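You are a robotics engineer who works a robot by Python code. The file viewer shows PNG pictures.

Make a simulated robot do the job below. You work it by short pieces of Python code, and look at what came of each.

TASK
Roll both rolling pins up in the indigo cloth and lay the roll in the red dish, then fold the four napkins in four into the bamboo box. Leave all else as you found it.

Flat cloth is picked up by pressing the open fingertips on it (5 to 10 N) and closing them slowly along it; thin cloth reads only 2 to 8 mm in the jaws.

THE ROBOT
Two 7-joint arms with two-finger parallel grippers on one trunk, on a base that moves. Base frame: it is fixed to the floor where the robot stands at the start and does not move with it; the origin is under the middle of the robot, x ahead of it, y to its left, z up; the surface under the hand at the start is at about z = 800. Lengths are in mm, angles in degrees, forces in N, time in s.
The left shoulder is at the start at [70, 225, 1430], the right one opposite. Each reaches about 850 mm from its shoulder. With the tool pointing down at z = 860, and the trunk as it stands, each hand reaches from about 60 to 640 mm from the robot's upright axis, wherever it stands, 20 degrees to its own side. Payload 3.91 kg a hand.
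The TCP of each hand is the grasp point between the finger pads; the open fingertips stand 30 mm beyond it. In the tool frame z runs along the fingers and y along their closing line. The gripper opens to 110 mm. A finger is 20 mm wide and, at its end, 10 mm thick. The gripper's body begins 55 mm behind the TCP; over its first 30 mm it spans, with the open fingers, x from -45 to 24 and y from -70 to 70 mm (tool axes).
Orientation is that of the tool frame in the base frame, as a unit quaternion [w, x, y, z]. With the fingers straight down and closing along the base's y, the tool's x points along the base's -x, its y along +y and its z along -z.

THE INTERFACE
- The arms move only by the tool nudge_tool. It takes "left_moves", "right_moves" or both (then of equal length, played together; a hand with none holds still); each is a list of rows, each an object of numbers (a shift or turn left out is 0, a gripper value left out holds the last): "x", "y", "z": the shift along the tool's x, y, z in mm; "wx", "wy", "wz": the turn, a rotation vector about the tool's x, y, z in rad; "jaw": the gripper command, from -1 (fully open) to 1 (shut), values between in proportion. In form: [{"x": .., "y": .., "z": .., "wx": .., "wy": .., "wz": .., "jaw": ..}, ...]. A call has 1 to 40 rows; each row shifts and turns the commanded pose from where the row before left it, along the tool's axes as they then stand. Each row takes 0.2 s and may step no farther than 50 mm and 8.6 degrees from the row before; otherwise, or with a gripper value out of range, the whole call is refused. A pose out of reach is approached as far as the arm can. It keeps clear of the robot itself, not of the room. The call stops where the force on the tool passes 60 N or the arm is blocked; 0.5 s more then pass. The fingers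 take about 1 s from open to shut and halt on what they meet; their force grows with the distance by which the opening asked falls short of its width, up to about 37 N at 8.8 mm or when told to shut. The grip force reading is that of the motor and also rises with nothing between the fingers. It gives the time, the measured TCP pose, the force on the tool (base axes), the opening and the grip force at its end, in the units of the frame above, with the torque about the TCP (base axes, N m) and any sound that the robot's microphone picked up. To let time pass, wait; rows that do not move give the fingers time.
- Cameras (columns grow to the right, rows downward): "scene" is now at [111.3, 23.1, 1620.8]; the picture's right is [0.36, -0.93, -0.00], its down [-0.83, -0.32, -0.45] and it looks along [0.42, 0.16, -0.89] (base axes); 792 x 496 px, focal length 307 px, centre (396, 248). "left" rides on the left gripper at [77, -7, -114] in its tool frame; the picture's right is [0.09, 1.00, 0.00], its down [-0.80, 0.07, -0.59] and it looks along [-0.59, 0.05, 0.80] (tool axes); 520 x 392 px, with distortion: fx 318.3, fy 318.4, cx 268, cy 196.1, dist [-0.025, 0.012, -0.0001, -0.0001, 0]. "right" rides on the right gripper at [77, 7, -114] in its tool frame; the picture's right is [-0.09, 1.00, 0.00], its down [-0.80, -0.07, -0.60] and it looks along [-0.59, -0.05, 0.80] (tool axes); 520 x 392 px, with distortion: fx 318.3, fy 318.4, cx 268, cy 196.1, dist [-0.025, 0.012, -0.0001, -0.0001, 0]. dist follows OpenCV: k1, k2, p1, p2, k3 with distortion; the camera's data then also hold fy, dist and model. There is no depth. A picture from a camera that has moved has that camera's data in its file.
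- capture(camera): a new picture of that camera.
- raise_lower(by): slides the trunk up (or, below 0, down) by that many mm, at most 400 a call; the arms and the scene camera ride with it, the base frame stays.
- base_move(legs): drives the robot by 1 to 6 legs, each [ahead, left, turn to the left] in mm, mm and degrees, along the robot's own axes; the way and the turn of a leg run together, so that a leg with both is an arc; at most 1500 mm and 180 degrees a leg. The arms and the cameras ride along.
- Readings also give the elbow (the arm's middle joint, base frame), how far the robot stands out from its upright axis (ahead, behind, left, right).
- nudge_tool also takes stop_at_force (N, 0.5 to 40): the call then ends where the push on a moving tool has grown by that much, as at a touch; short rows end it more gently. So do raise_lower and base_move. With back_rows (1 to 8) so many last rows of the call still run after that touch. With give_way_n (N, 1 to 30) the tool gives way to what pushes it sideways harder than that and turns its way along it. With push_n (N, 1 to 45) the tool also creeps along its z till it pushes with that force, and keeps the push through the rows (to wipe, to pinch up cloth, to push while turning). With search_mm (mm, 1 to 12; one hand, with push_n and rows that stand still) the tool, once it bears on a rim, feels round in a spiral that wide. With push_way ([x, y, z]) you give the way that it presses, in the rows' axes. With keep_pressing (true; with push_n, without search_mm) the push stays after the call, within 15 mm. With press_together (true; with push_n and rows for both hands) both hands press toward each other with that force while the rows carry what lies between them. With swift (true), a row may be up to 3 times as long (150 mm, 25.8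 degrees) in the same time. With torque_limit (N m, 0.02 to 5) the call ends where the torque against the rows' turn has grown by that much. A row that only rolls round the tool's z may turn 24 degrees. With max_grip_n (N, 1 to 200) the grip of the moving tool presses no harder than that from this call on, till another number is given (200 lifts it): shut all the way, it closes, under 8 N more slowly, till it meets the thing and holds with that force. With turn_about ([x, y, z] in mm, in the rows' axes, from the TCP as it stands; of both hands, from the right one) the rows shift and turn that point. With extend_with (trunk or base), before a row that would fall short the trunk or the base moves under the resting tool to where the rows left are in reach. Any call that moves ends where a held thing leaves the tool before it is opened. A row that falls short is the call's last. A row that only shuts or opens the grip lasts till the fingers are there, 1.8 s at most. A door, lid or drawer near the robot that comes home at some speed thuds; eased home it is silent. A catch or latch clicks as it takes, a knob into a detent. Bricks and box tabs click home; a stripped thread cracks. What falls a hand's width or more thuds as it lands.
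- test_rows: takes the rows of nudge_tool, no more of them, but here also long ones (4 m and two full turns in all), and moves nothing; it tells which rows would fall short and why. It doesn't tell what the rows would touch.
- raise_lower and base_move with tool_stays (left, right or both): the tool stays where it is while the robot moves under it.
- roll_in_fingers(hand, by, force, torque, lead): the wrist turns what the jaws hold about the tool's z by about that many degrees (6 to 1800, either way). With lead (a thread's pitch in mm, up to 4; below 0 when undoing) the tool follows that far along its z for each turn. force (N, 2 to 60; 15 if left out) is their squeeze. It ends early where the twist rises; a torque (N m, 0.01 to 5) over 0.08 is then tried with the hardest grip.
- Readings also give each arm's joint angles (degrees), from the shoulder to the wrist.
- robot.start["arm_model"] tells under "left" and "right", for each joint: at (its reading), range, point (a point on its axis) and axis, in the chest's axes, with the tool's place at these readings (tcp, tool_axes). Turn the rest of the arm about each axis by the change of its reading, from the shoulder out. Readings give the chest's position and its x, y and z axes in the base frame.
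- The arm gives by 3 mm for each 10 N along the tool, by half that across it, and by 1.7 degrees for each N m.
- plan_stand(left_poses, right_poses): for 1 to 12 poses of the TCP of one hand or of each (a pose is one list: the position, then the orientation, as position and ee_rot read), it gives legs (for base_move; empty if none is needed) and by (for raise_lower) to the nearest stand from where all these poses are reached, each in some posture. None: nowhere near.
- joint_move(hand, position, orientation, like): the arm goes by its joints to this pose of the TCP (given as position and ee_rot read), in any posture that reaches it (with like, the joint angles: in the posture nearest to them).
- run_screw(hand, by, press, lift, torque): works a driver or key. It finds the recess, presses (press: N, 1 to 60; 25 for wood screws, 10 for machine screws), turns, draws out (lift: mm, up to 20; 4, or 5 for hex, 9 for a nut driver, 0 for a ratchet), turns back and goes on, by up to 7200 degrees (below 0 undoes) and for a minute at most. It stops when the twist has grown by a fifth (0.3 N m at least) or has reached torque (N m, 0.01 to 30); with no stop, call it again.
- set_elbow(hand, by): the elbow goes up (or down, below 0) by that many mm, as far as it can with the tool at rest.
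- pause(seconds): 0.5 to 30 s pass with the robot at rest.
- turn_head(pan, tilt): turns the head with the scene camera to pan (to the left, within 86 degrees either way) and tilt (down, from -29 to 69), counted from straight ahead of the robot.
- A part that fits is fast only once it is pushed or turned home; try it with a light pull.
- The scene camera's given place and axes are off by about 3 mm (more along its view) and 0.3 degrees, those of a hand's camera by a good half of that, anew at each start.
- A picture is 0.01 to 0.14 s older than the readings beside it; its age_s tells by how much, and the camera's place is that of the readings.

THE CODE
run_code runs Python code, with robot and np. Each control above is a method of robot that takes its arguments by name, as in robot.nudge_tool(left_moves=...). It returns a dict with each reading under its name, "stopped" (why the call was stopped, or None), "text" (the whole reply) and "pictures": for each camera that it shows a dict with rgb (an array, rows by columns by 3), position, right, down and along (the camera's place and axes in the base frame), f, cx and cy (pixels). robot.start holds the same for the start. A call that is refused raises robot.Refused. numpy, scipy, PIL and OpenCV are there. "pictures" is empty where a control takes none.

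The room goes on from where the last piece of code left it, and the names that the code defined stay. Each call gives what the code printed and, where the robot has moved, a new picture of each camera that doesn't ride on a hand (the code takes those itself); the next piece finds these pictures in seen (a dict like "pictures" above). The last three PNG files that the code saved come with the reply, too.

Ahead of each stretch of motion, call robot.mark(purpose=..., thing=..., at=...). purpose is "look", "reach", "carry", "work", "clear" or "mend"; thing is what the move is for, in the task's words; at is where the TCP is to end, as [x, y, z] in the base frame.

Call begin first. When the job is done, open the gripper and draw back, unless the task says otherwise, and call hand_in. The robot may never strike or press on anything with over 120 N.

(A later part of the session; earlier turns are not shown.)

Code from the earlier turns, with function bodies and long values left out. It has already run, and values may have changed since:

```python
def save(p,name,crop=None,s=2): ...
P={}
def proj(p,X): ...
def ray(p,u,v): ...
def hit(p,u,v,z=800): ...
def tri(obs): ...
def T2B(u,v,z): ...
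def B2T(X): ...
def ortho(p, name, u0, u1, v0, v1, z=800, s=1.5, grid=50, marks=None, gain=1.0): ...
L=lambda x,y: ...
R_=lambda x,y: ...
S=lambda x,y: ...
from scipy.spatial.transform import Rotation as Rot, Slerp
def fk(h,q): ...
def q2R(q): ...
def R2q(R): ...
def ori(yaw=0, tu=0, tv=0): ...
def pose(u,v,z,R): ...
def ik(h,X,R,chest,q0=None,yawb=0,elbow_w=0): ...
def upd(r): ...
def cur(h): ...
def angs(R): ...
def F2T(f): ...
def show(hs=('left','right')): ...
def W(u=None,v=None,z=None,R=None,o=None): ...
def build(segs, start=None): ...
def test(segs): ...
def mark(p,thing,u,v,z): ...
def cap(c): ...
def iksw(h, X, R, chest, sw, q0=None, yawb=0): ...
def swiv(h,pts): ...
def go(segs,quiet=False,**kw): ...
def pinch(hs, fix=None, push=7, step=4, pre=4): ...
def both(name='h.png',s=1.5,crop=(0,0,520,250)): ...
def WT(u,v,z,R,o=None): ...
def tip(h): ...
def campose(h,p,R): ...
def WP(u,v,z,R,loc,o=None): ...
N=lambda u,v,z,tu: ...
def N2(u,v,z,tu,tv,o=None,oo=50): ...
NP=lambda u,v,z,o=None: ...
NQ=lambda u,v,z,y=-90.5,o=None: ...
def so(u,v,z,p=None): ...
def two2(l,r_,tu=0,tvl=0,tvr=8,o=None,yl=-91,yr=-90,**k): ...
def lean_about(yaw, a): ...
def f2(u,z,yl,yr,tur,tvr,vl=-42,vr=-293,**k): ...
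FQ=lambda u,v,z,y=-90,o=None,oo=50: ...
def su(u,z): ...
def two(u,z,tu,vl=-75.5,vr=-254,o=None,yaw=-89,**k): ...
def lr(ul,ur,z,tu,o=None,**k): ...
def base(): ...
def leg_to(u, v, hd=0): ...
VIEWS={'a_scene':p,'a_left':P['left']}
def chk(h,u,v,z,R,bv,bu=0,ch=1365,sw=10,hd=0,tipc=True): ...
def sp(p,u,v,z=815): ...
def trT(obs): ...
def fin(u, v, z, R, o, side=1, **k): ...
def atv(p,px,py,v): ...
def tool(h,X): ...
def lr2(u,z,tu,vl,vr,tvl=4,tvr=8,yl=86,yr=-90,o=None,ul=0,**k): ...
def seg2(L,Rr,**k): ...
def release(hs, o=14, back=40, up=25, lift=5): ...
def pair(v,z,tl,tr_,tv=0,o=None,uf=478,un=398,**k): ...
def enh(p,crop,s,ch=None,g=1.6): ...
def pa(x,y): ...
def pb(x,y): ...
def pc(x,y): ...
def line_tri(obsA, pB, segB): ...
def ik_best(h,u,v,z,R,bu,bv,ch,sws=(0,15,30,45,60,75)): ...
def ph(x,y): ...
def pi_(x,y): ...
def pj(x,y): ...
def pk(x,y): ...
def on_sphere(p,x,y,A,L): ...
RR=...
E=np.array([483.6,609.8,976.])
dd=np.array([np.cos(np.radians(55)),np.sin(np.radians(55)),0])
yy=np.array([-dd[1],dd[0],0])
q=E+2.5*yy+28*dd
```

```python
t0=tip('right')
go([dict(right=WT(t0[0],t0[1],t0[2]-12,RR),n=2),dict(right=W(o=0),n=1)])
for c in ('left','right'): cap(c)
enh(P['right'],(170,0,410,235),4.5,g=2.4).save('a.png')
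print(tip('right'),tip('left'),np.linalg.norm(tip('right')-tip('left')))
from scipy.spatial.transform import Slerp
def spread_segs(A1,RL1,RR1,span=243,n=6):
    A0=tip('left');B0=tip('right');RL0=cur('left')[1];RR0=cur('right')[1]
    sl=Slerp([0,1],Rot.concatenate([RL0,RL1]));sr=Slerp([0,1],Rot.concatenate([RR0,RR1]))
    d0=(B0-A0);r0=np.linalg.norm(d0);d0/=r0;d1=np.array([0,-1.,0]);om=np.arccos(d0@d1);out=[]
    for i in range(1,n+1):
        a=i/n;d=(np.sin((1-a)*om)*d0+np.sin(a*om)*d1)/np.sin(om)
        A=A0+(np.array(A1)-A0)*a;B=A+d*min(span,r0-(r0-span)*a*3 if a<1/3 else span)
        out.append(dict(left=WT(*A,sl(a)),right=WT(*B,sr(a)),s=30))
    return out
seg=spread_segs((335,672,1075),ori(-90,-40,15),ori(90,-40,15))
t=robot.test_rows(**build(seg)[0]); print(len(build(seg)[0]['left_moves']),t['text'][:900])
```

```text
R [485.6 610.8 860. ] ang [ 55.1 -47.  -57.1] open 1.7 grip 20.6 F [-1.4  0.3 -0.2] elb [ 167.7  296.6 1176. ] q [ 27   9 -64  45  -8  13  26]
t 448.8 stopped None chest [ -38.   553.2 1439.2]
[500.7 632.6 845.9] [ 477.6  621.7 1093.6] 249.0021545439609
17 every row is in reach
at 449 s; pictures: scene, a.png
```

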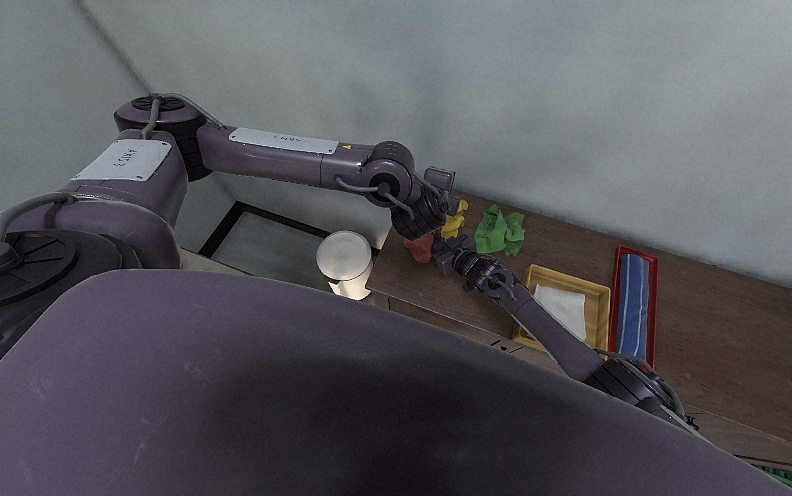

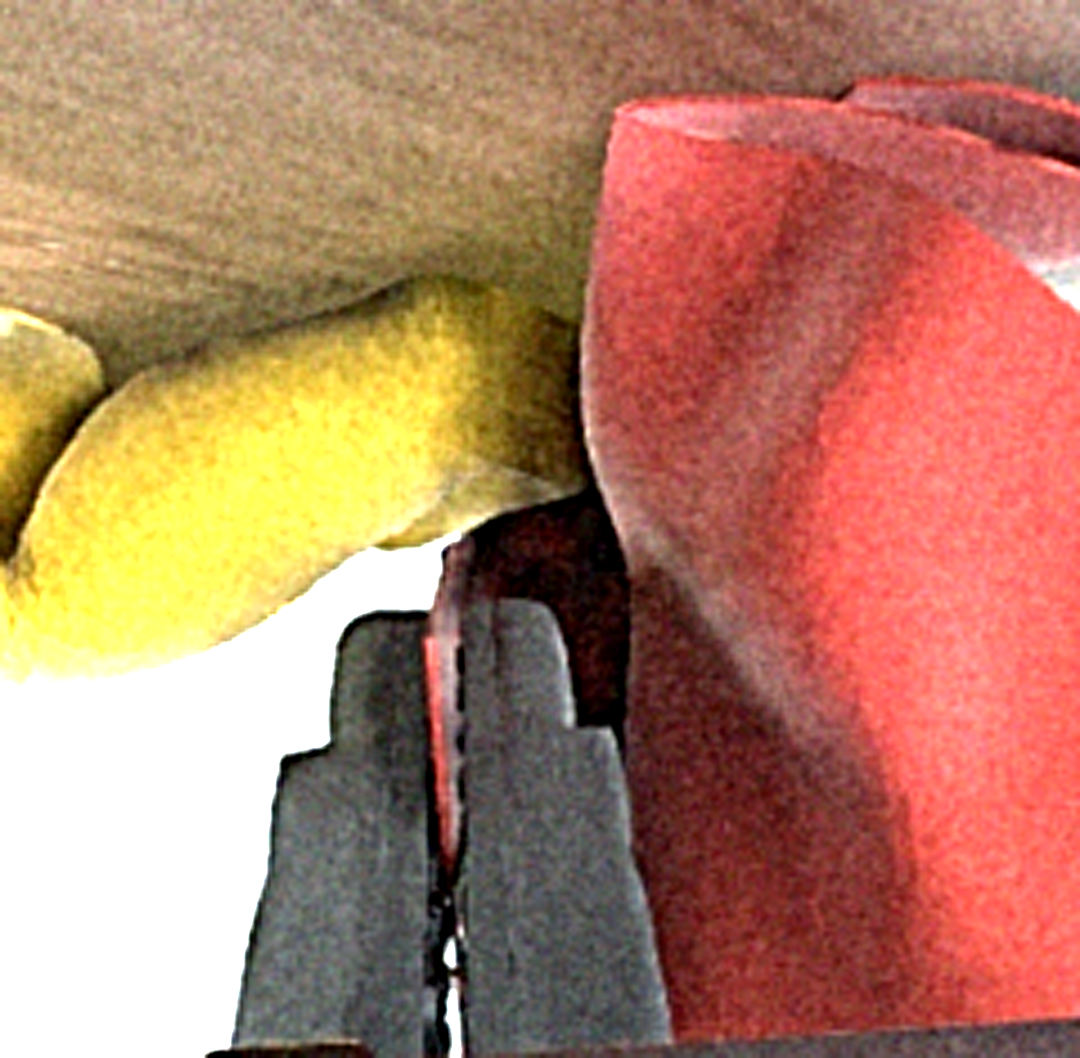

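```python
mark('carry','red napkin',315,550,1098)
go(seg)
for c in ('left','right'): cap(c)
print(tip('right'),tip('left'))
both('a.png',1.3,(0,0,520,392))
save(cap('scene'),'b.png',(300,130,640,400),4)
```

```text
L [ 316.9  678.  1098.1] ang [-90.  -40.9  18.1] open 2.0 grip 14.5 F [ 1.6 -4.5  1.5] elb [ 151.9 1046.2 1389. ] q [  73   67 -125  141    7  -57   12]
R [ 315.6  437.2 1096.9] ang [ 89.8 -41.2  18.4] open 1.7 grip 20.3 F [ 0.9  3.6 -2.3] elb [ 309.1  403.9 1505. ] q [ 106  -12 -136  128  -84  -32  146]
t 454.5 stopped None chest [ -39.2  554.5 1439.7]
[ 334.8  429.9 1075. ] [ 336.   670.9 1076.1]
at 457 s; pictures: scene, a.png, b.png
```

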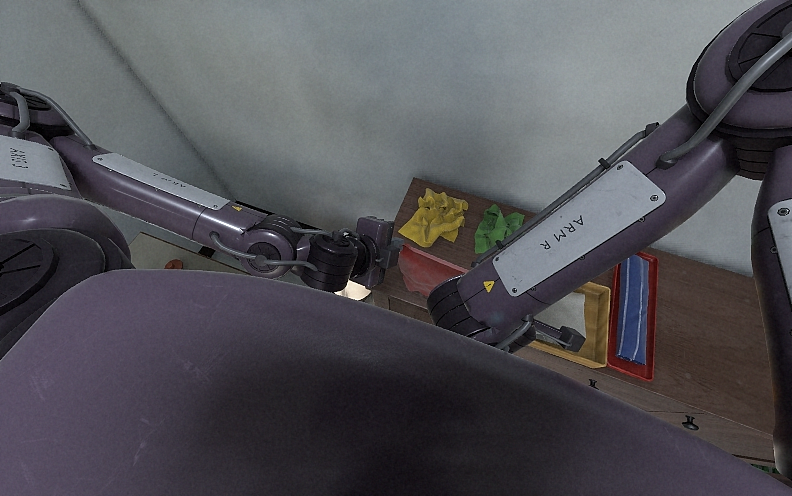

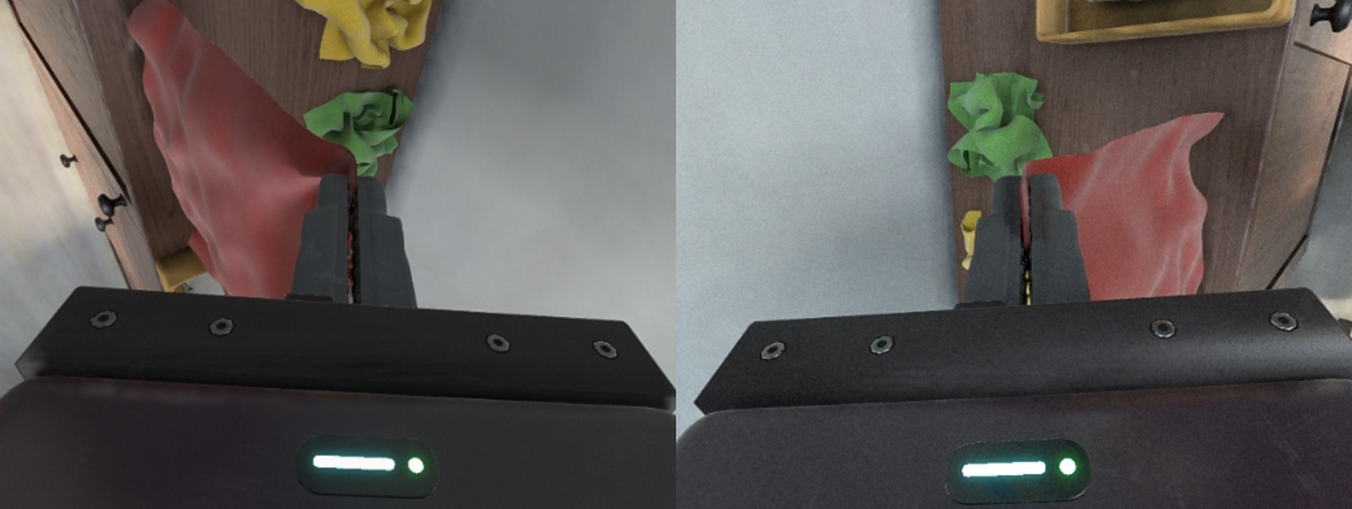

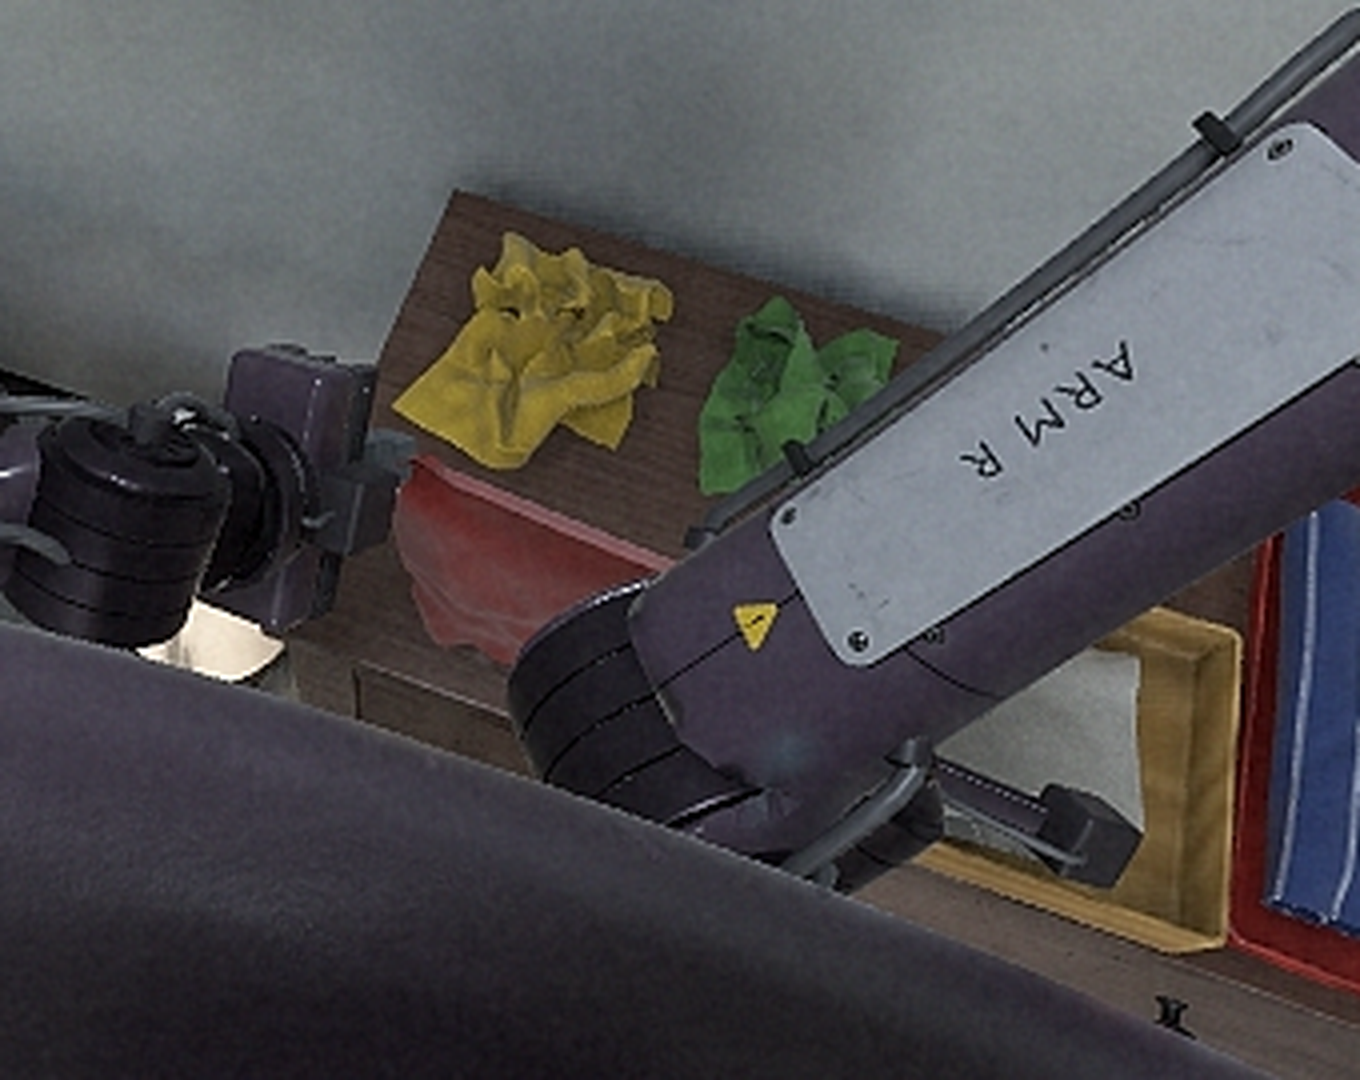

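```python
VIEWS['rh_left']=P['left'];VIEWS['rh_right']=P['right']
enh(P['left'],(60,0,340,240),4.2,g=1.6).save('a.png')
enh(P['right'],(220,40,480,240),4.5,g=1.6).save('b.png')
print(trT([(P['left'],189/1.3,238/1.3),(P['right'],(1223-676)/1.3,114/1.3)]))
for z in (800,810,820,830,840): print(z,B2T(hit(P['left'],129/1.3,27/1.3,z)),B2T(hit(P['right'],(1223-676)/1.3,114/1.3,z)))
```

```text
(array([339.5, 410.9, 844.9]), [array([-4.2,  0.8]), array([-6.3, -0.1])])
800 [343.7 617.3 800. ] [346.8 413.2 800. ]
810 [341.  621.8 810. ] [343.8 412.7 810. ]
820 [338.3 626.3 820. ] [340.9 412.1 820. ]
830 [335.5 630.8 830. ] [337.9 411.5 830. ]
840 [332.8 635.4 840. ] [334.9 411.  840. ]
at 457 s; pictures: a.png, b.png
```

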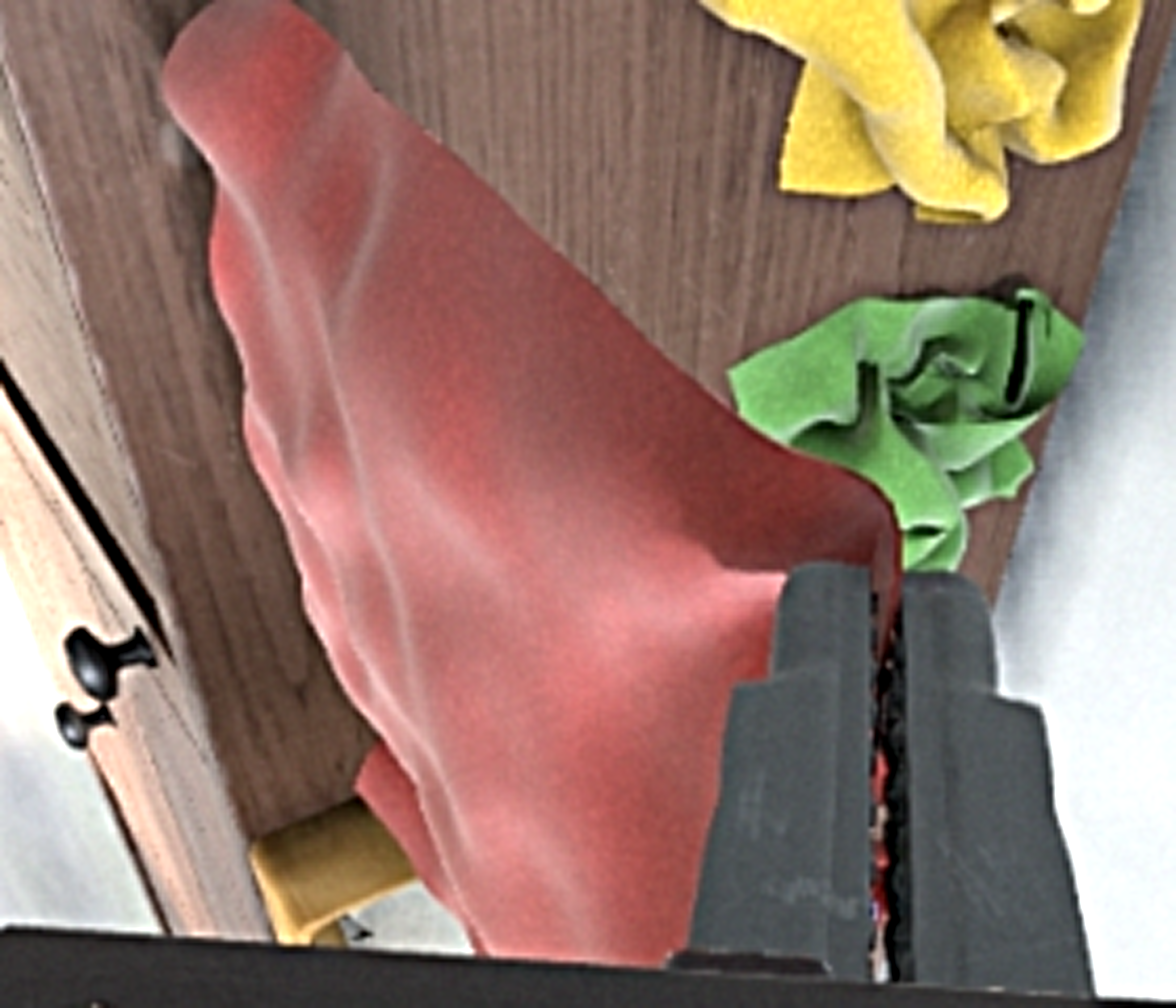

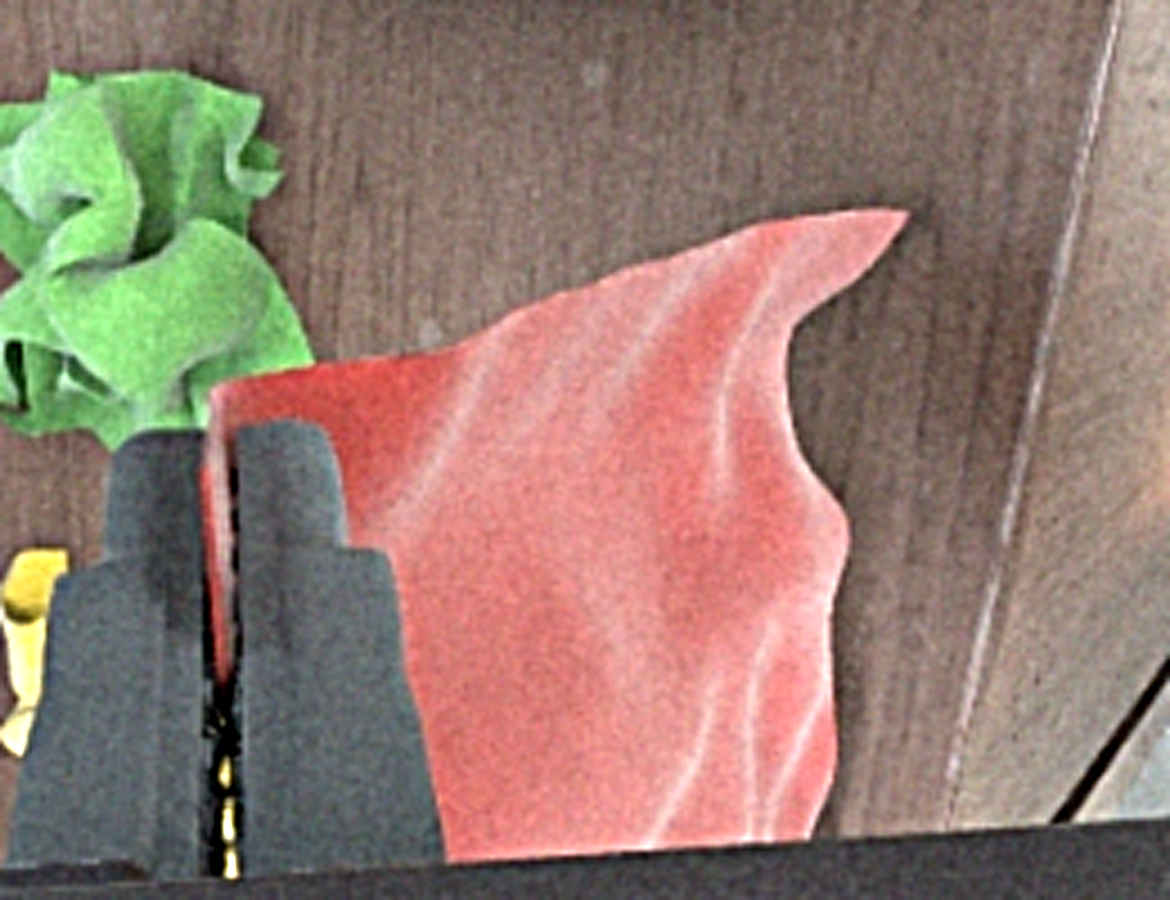

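```python
def hold2(u,z,tu,tvl=15,tvr=5,vl=668,vr=432,o=None,**k):
    return dict(left=WT(u,vl,z,ori(-90,tu,tvl),o),right=WT(u,vr,z,ori(90,tu,tvr),o),**k)
for tu0,tvr in ((-30,0),(-30,-10),(-36,5),(-24,0)):
    lay=[hold2(292,1066,tu0,tvr=tvr,s=30),hold2(288,1000,tu0,tvr=tvr,s=35),hold2(360,935,-36,tvr=tvr,s=30),hold2(440,912,-38,tvr=tvr,s=30),hold2(520,900,-40,tvr=tvr,s=30)]
    fold=[hold2(470,926,-40,tvr=tvr),hold2(396,895,-40,tvr=tvr),hold2(356,840,-42,tvr=tvr),hold2(352,815,-45,tvl=25,tvr=-15)]
    t=robot.test_rows(**build(lay+fold)[0]); print(tu0,tvr,len(build(lay+fold)[0]['left_moves']),t['text'][:700])
```

```text
-30 0 24 every row is in reach
-30 -10 25 every row is in reach
-36 5 24 right hand would fall short: row 2 (row 2: the arm would meet the robot's body; short by 18.0 mm and 5.0 degrees; another posture of the arm reaches the last pose; with extend_with the robot looks for a place from which the rows are in reach)
-24 0 24 every row is in reach
at 457 s; pictures: scene
```

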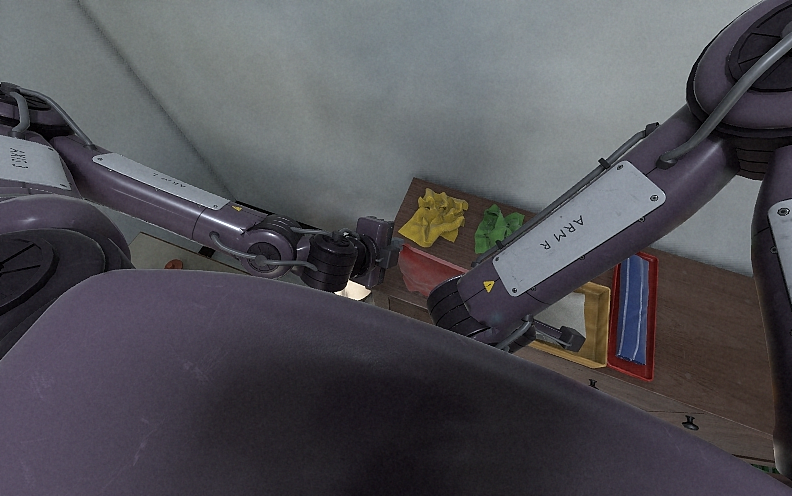

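```python
mark('work','red napkin',500,550,923)
go([hold2(292,1072,-30,tvr=0,s=25),hold2(290,1020,-30,tvr=0,s=30)])
for c in ('left','right'): cap(c)
both('a.png',1.3,(0,0,520,392))
enh(P['left'],(60,0,340,240),4.2,g=1.6).save('b.png')
```

```text
L [ 274.9  674.2 1044.9] ang [-89.9 -30.9  16.6] open 2.0 grip 14.7 F [ 1.3 -5.4  1.1] elb [ 128.6 1046.  1353. ] q [  52   67 -109  137   -2  -54   14]
R [ 275.2  432.3 1045.9] ang [ 90.3 -29.9   0.1] open 1.7 grip 20.7 F [ 0.5  4.7 -1.7] elb [ 319.8  266.3 1451. ] q [  95   14 -137  132  -65  -53  116]
t 458.5 stopped None chest [ -38.3  552.8 1441.1]
at 459 s; pictures: scene, a.png, b.png
```

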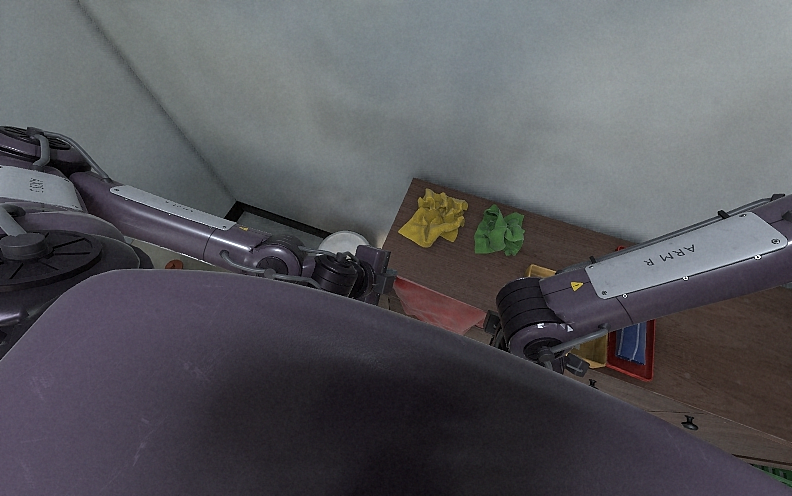

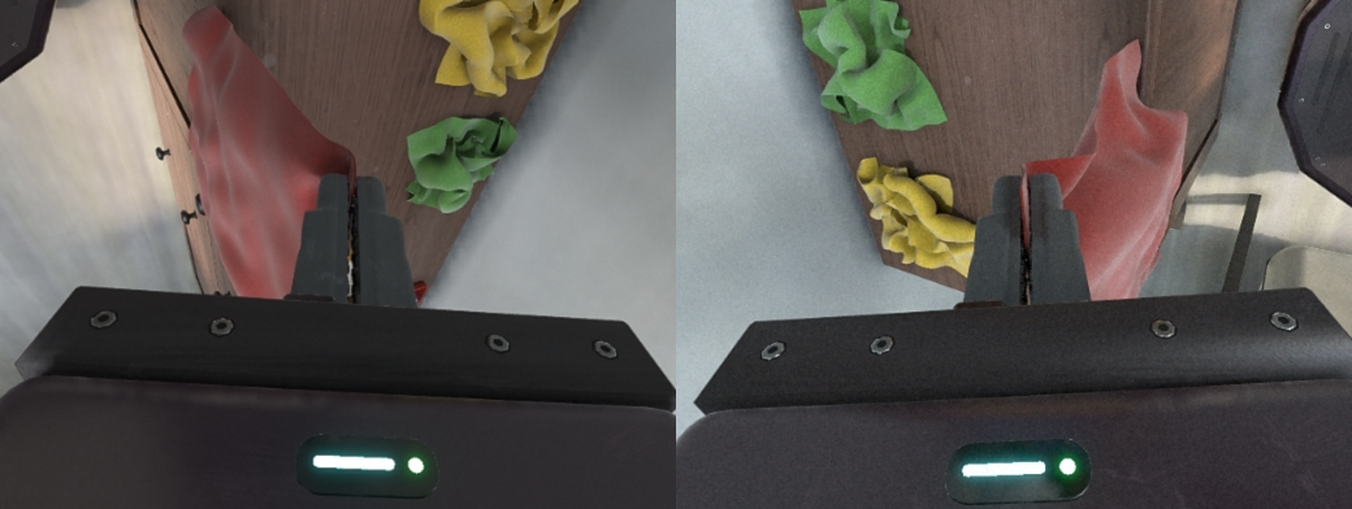

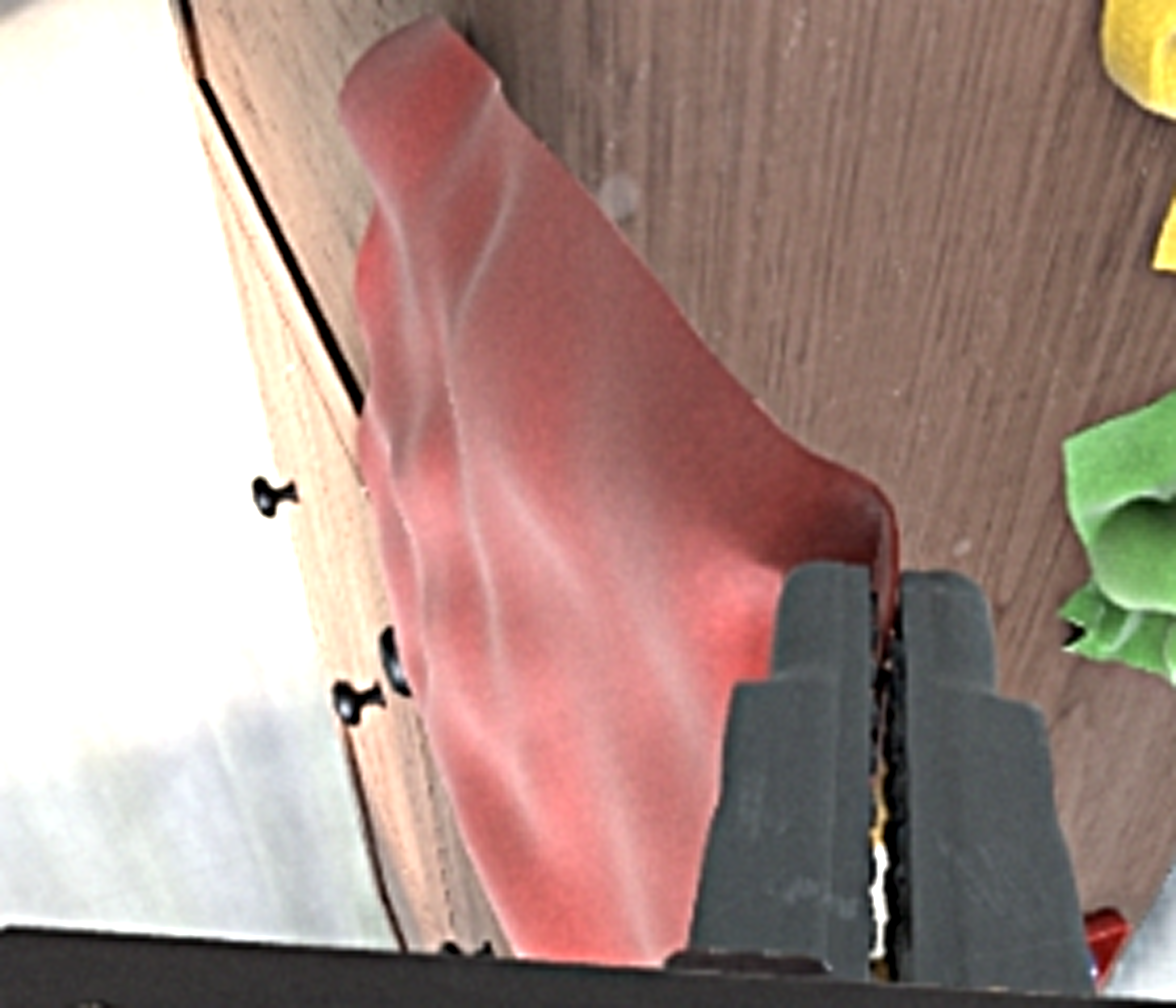

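```python
kw=dict(tvr=3,vl=666,vr=435)
seg=[hold2(303,985,-31,s=30,**kw),hold2(360,930,-36,s=28,**kw),hold2(440,905,-38,s=28,**kw),hold2(505,898,-40,s=25,**kw)]
t=robot.test_rows(**build(seg)[0]); print(t['text'][:300])
if 'short' not in t['text']:
    go(seg)
    for c in ('left','right','scene'): cap(c)
    both('a.png',1.3,(0,0,520,392))
    ortho(P['scene'],'b.png',280,620,350,770,z=802,s=3,gain=1.6)
```

```text
every row is in reach
L [486.5 675.8 918.9] ang [-90.1 -40.4  17.5] open 2.0 grip 14.4 F [ 2.3 -2.6  2.2] elb [ 211.4  958.3 1287. ] q [  51   41 -103   87    1  -32   15]
R [485.1 437.6 921.5] ang [ 89.8 -39.9   3.5] open 1.7 grip 20.9 F [ 1.5  2.7 -0.8] elb [ 286.6  219.1 1335. ] q [  70   24 -126   85  -20  -49   47]
t 462.0 stopped None chest [ -36.5  552.7 1439.9]
at 462 s; pictures: scene, a.png, b.png
```

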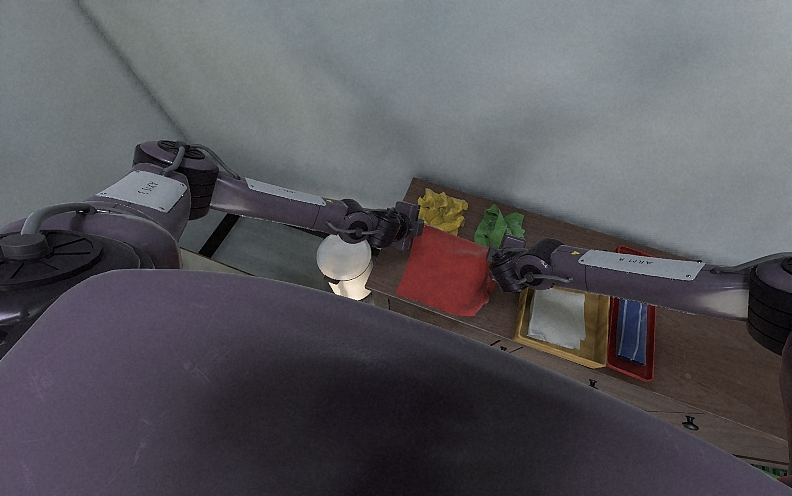

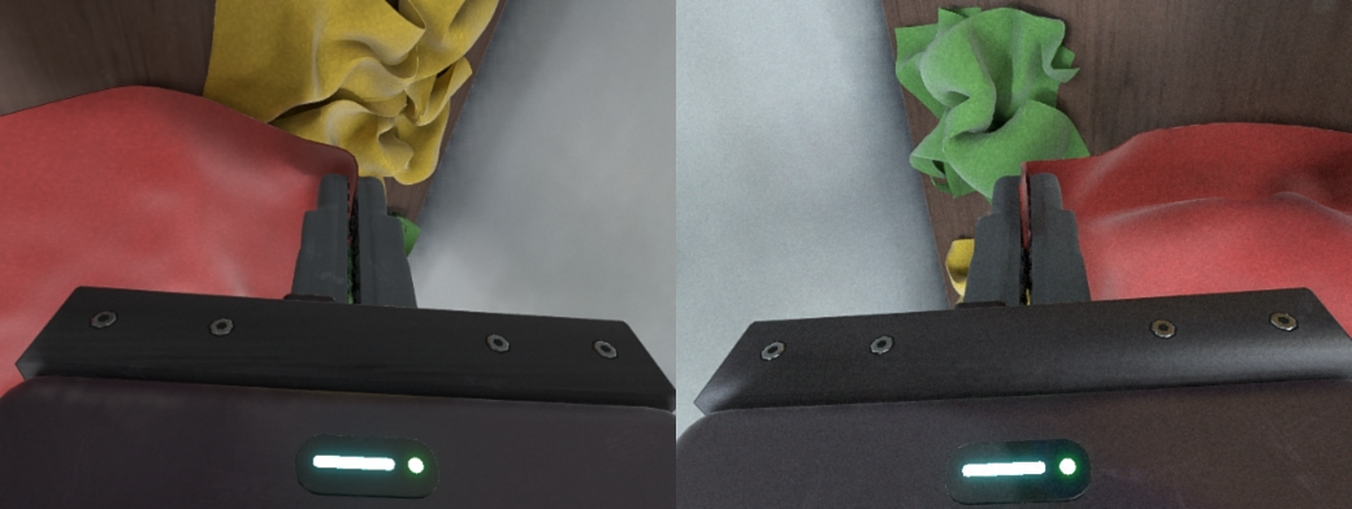

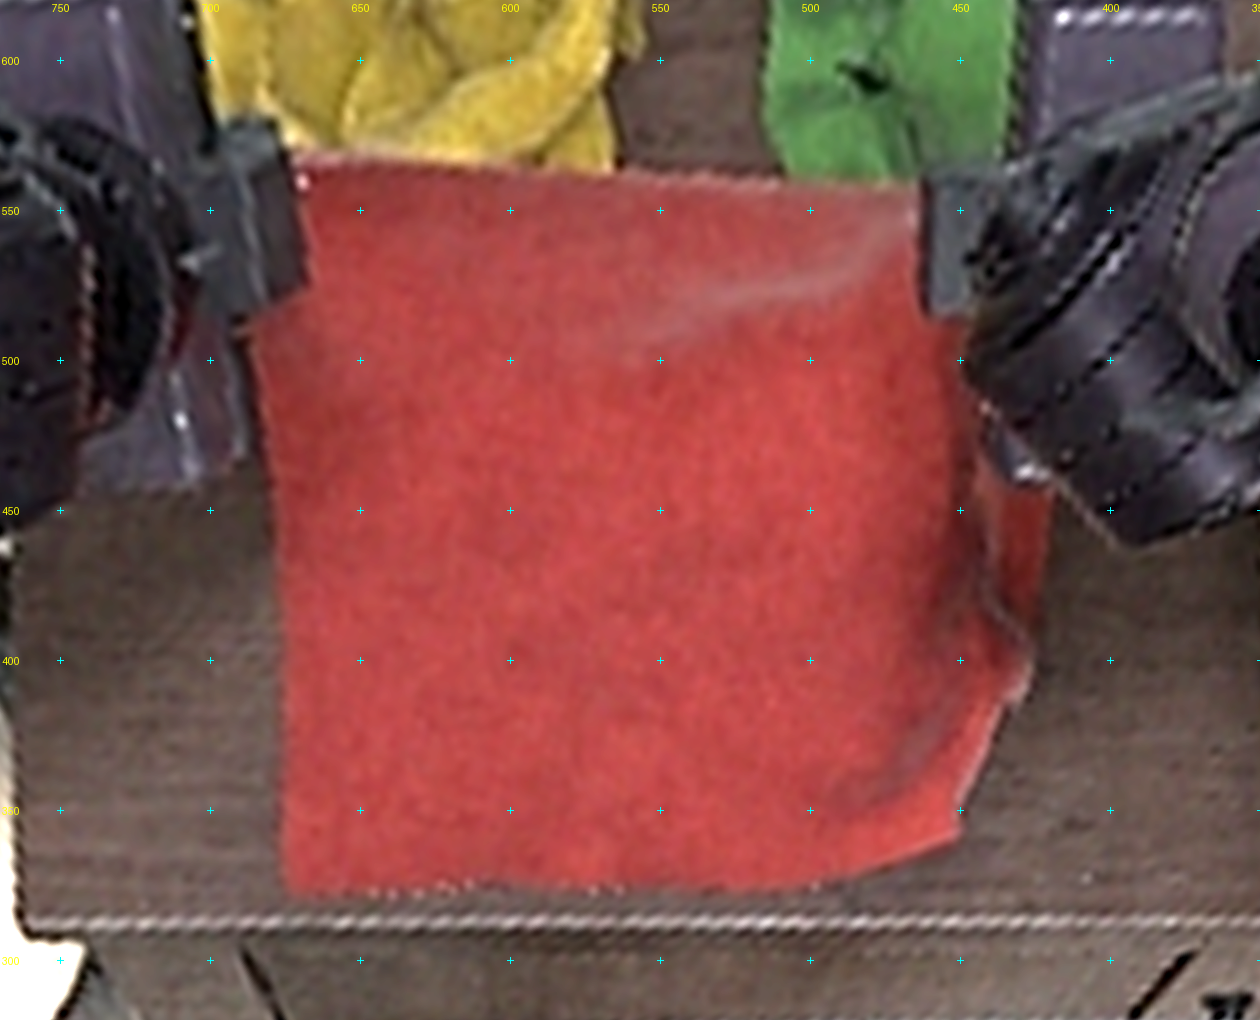

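```python
enh(P['scene'],(430,240,530,330),12,g=1.7).save('a.png')
enh(P['right'],(240,40,520,240),4.5,g=1.5).save('b.png')
```

```text
at 462 s; pictures: a.png, b.png
```

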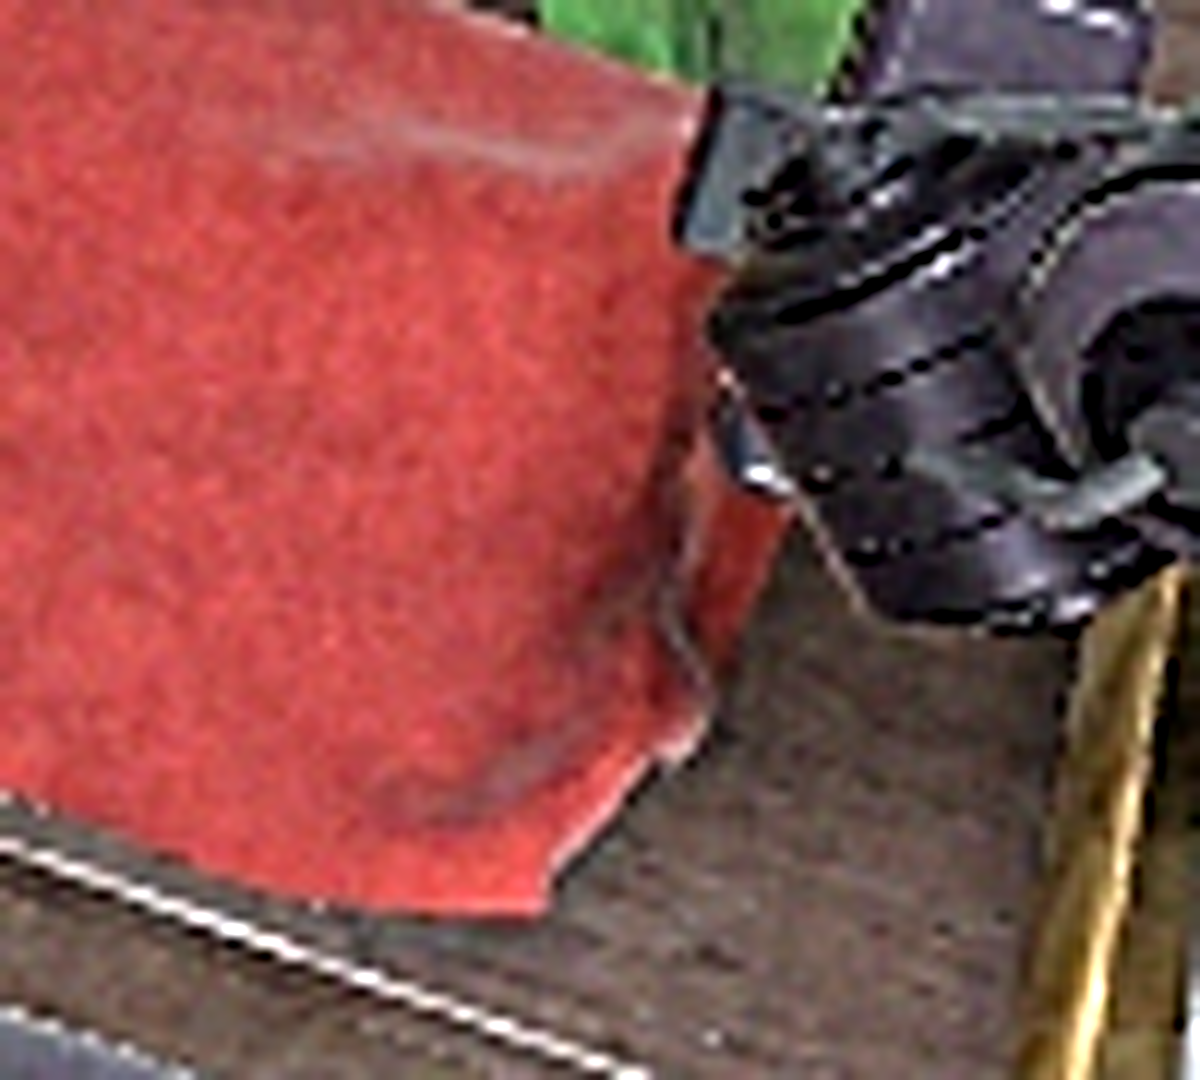

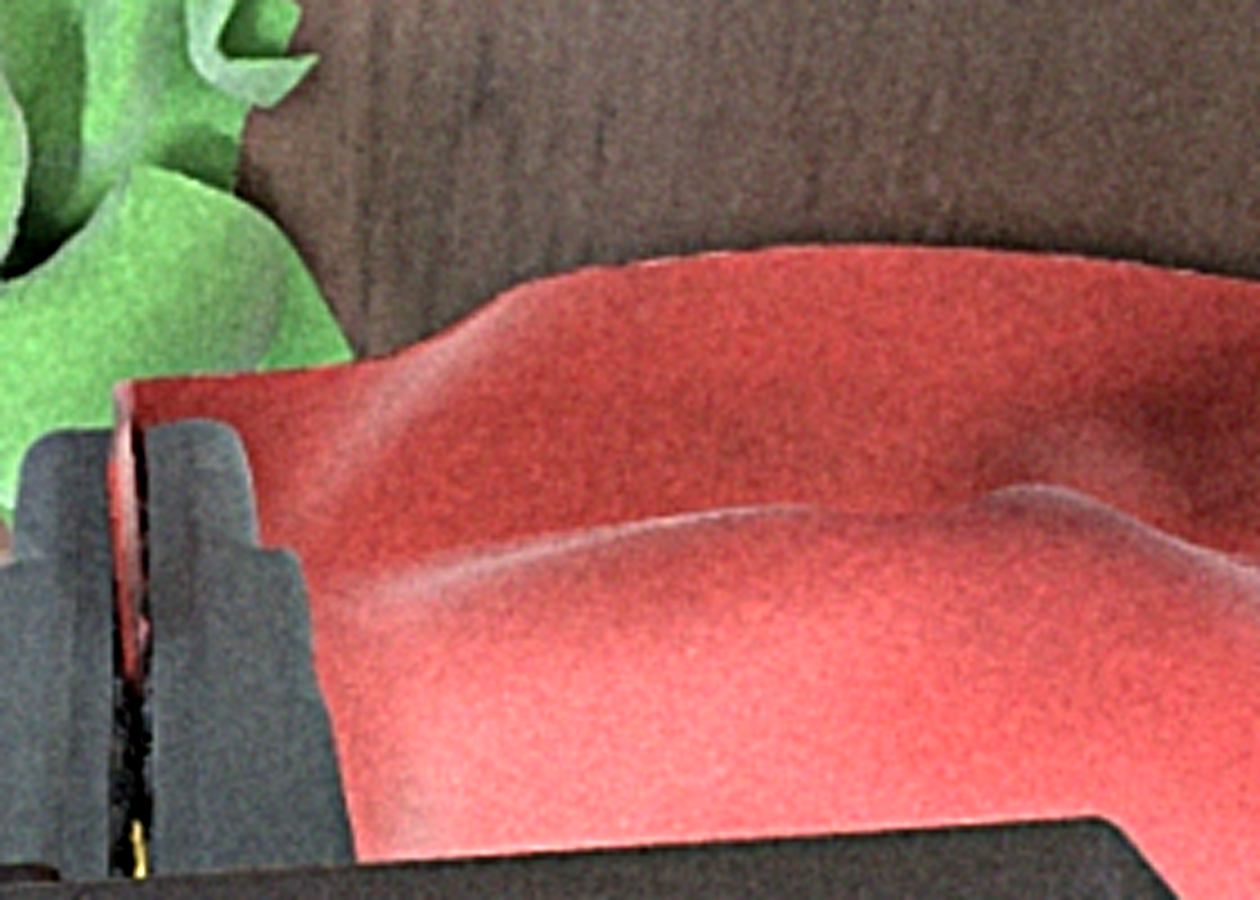

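```python
kw=dict(tvr=20,tvl=18,vl=666,vr=430)
seg=[hold2(527,896,-40,n=5,**kw)]
t=robot.test_rows(**build(seg)[0]); print(t['text'][:300])
if 'short' not in t['text']:
    go(seg)
    for c in ('left','right','scene'): cap(c)
    both('a.png',1.3,(0,0,520,392))
    ortho(P['scene'],'b.png',280,620,350,770,z=802,s=3,gain=1.6)
```

```text
every row is in reach
L [507.4 675.1 917. ] ang [-89.9 -41.5  21. ] open 2.0 grip 13.9 F [ 1.2 -2.6  0.9] elb [ 215.3  951.6 1283. ] q [  51   39 -102   82    1  -26   15]
R [507.5 438.6 916.4] ang [ 89.7 -41.8  24.2] open 1.7 grip 20.7 F [-1.5 -1.  -1.7] elb [ 283.5  273.4 1295. ] q [  62   14 -113   69  -42  -60   49]
t 463.9 stopped None chest [ -37.3  553.3 1439.9]
at 464 s; pictures: scene, a.png, b.png
```

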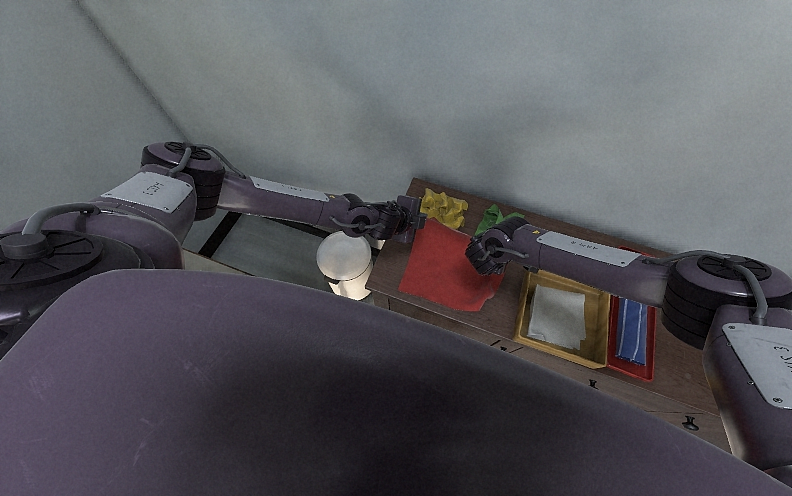

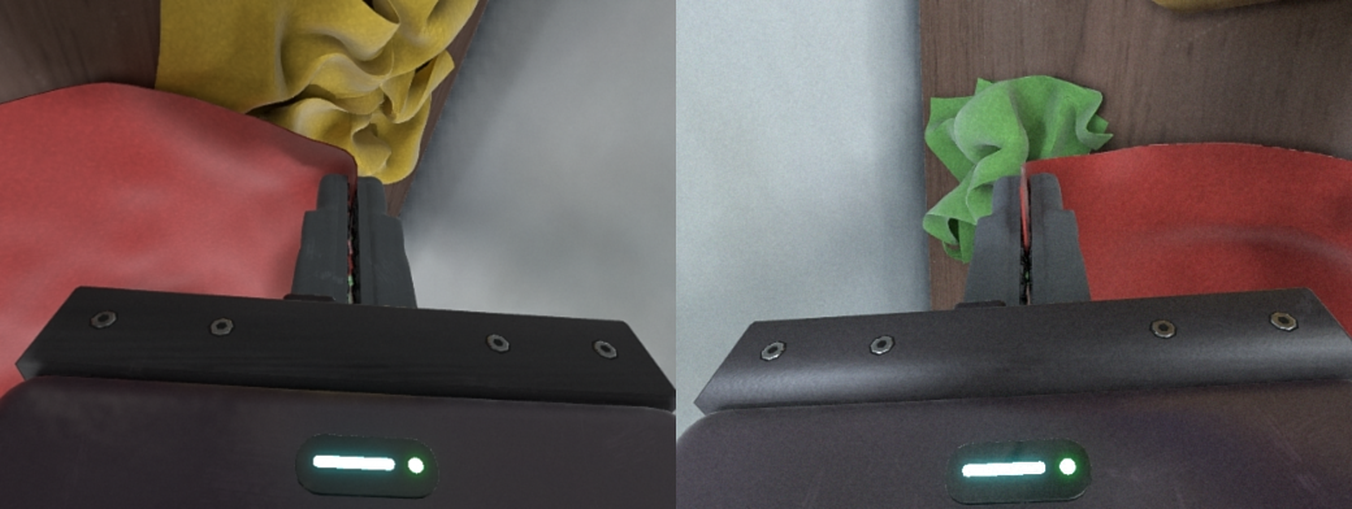

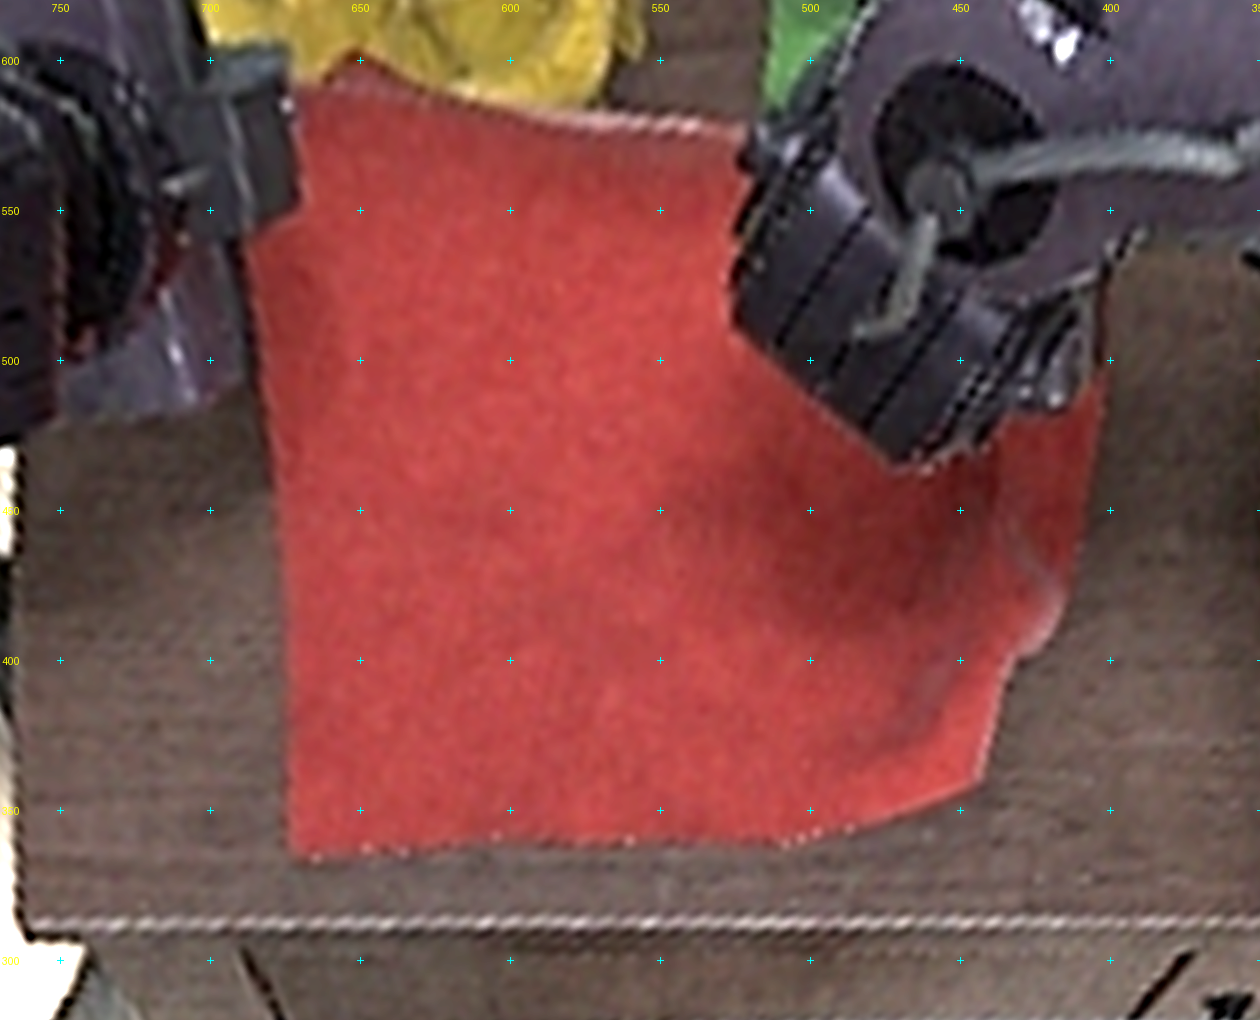

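```python
kw=dict(tvr=20,tvl=18,vl=666,vr=430)
for tu0 in (-30,-22,-15):
    up=[hold2(440,985,-35,s=40,**kw),hold2(350,1055,tu0,s=40,**kw),hold2(295,1060,tu0,s=30,**kw),hold2(292,1015,tu0,s=30,**kw)]
    lay=[hold2(305,985,tu0,s=30,**kw),hold2(360,930,-30,s=28,**kw),hold2(440,905,-38,s=28,**kw),hold2(527,896,-40,s=25,**kw)]
    t=robot.test_rows(**build(up+lay)[0]); print(tu0,len(build(up+lay)[0]['left_moves']),t['text'][:700])
```

```text
-30 23 every row is in reach
-22 23 every row is in reach
-15 23 every row is in reach
at 464 s; pictures: scene
```

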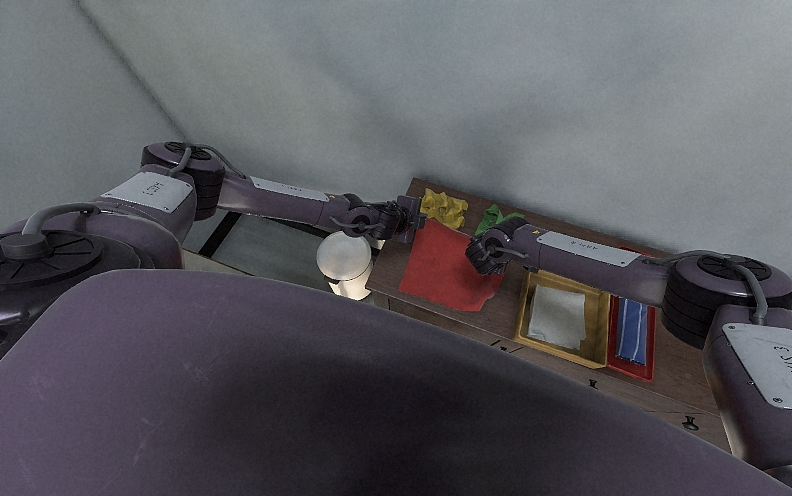

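```python
kw=dict(tvr=20,tvl=18,vl=666,vr=429)
mark('mend','red napkin, tucked corner',400,550,1000)
go([hold2(415,975,-28,s=35,**kw)])
for c in ('left','right','scene'): cap(c)
enh(P['right'],(240,20,520,240),4.5,g=1.5).save('a.png')
ortho(P['scene'],'b.png',280,620,350,770,z=802,s=3,gain=1.6)
```

```text
L [ 400.9  675.6 1000.3] ang [-90.1 -28.9  19.9] open 2.0 grip 14.3 F [ 1.9 -0.5  0.4] elb [ 179.1 1014.4 1335. ] q [ 56  56 -98 113 -22 -34  28]
R [ 401.4  437.9 1000.6] ang [ 90.2 -29.1  21.4] open 1.7 grip 20.8 F [ 0.3 -1.5 -1.3] elb [ 306.6  265.5 1352. ] q [  74   15 -114   96  -84  -48   90]
t 465.6 stopped None chest [ -38.1  553.  1440.1]
at 466 s; pictures: scene, a.png, b.png
```

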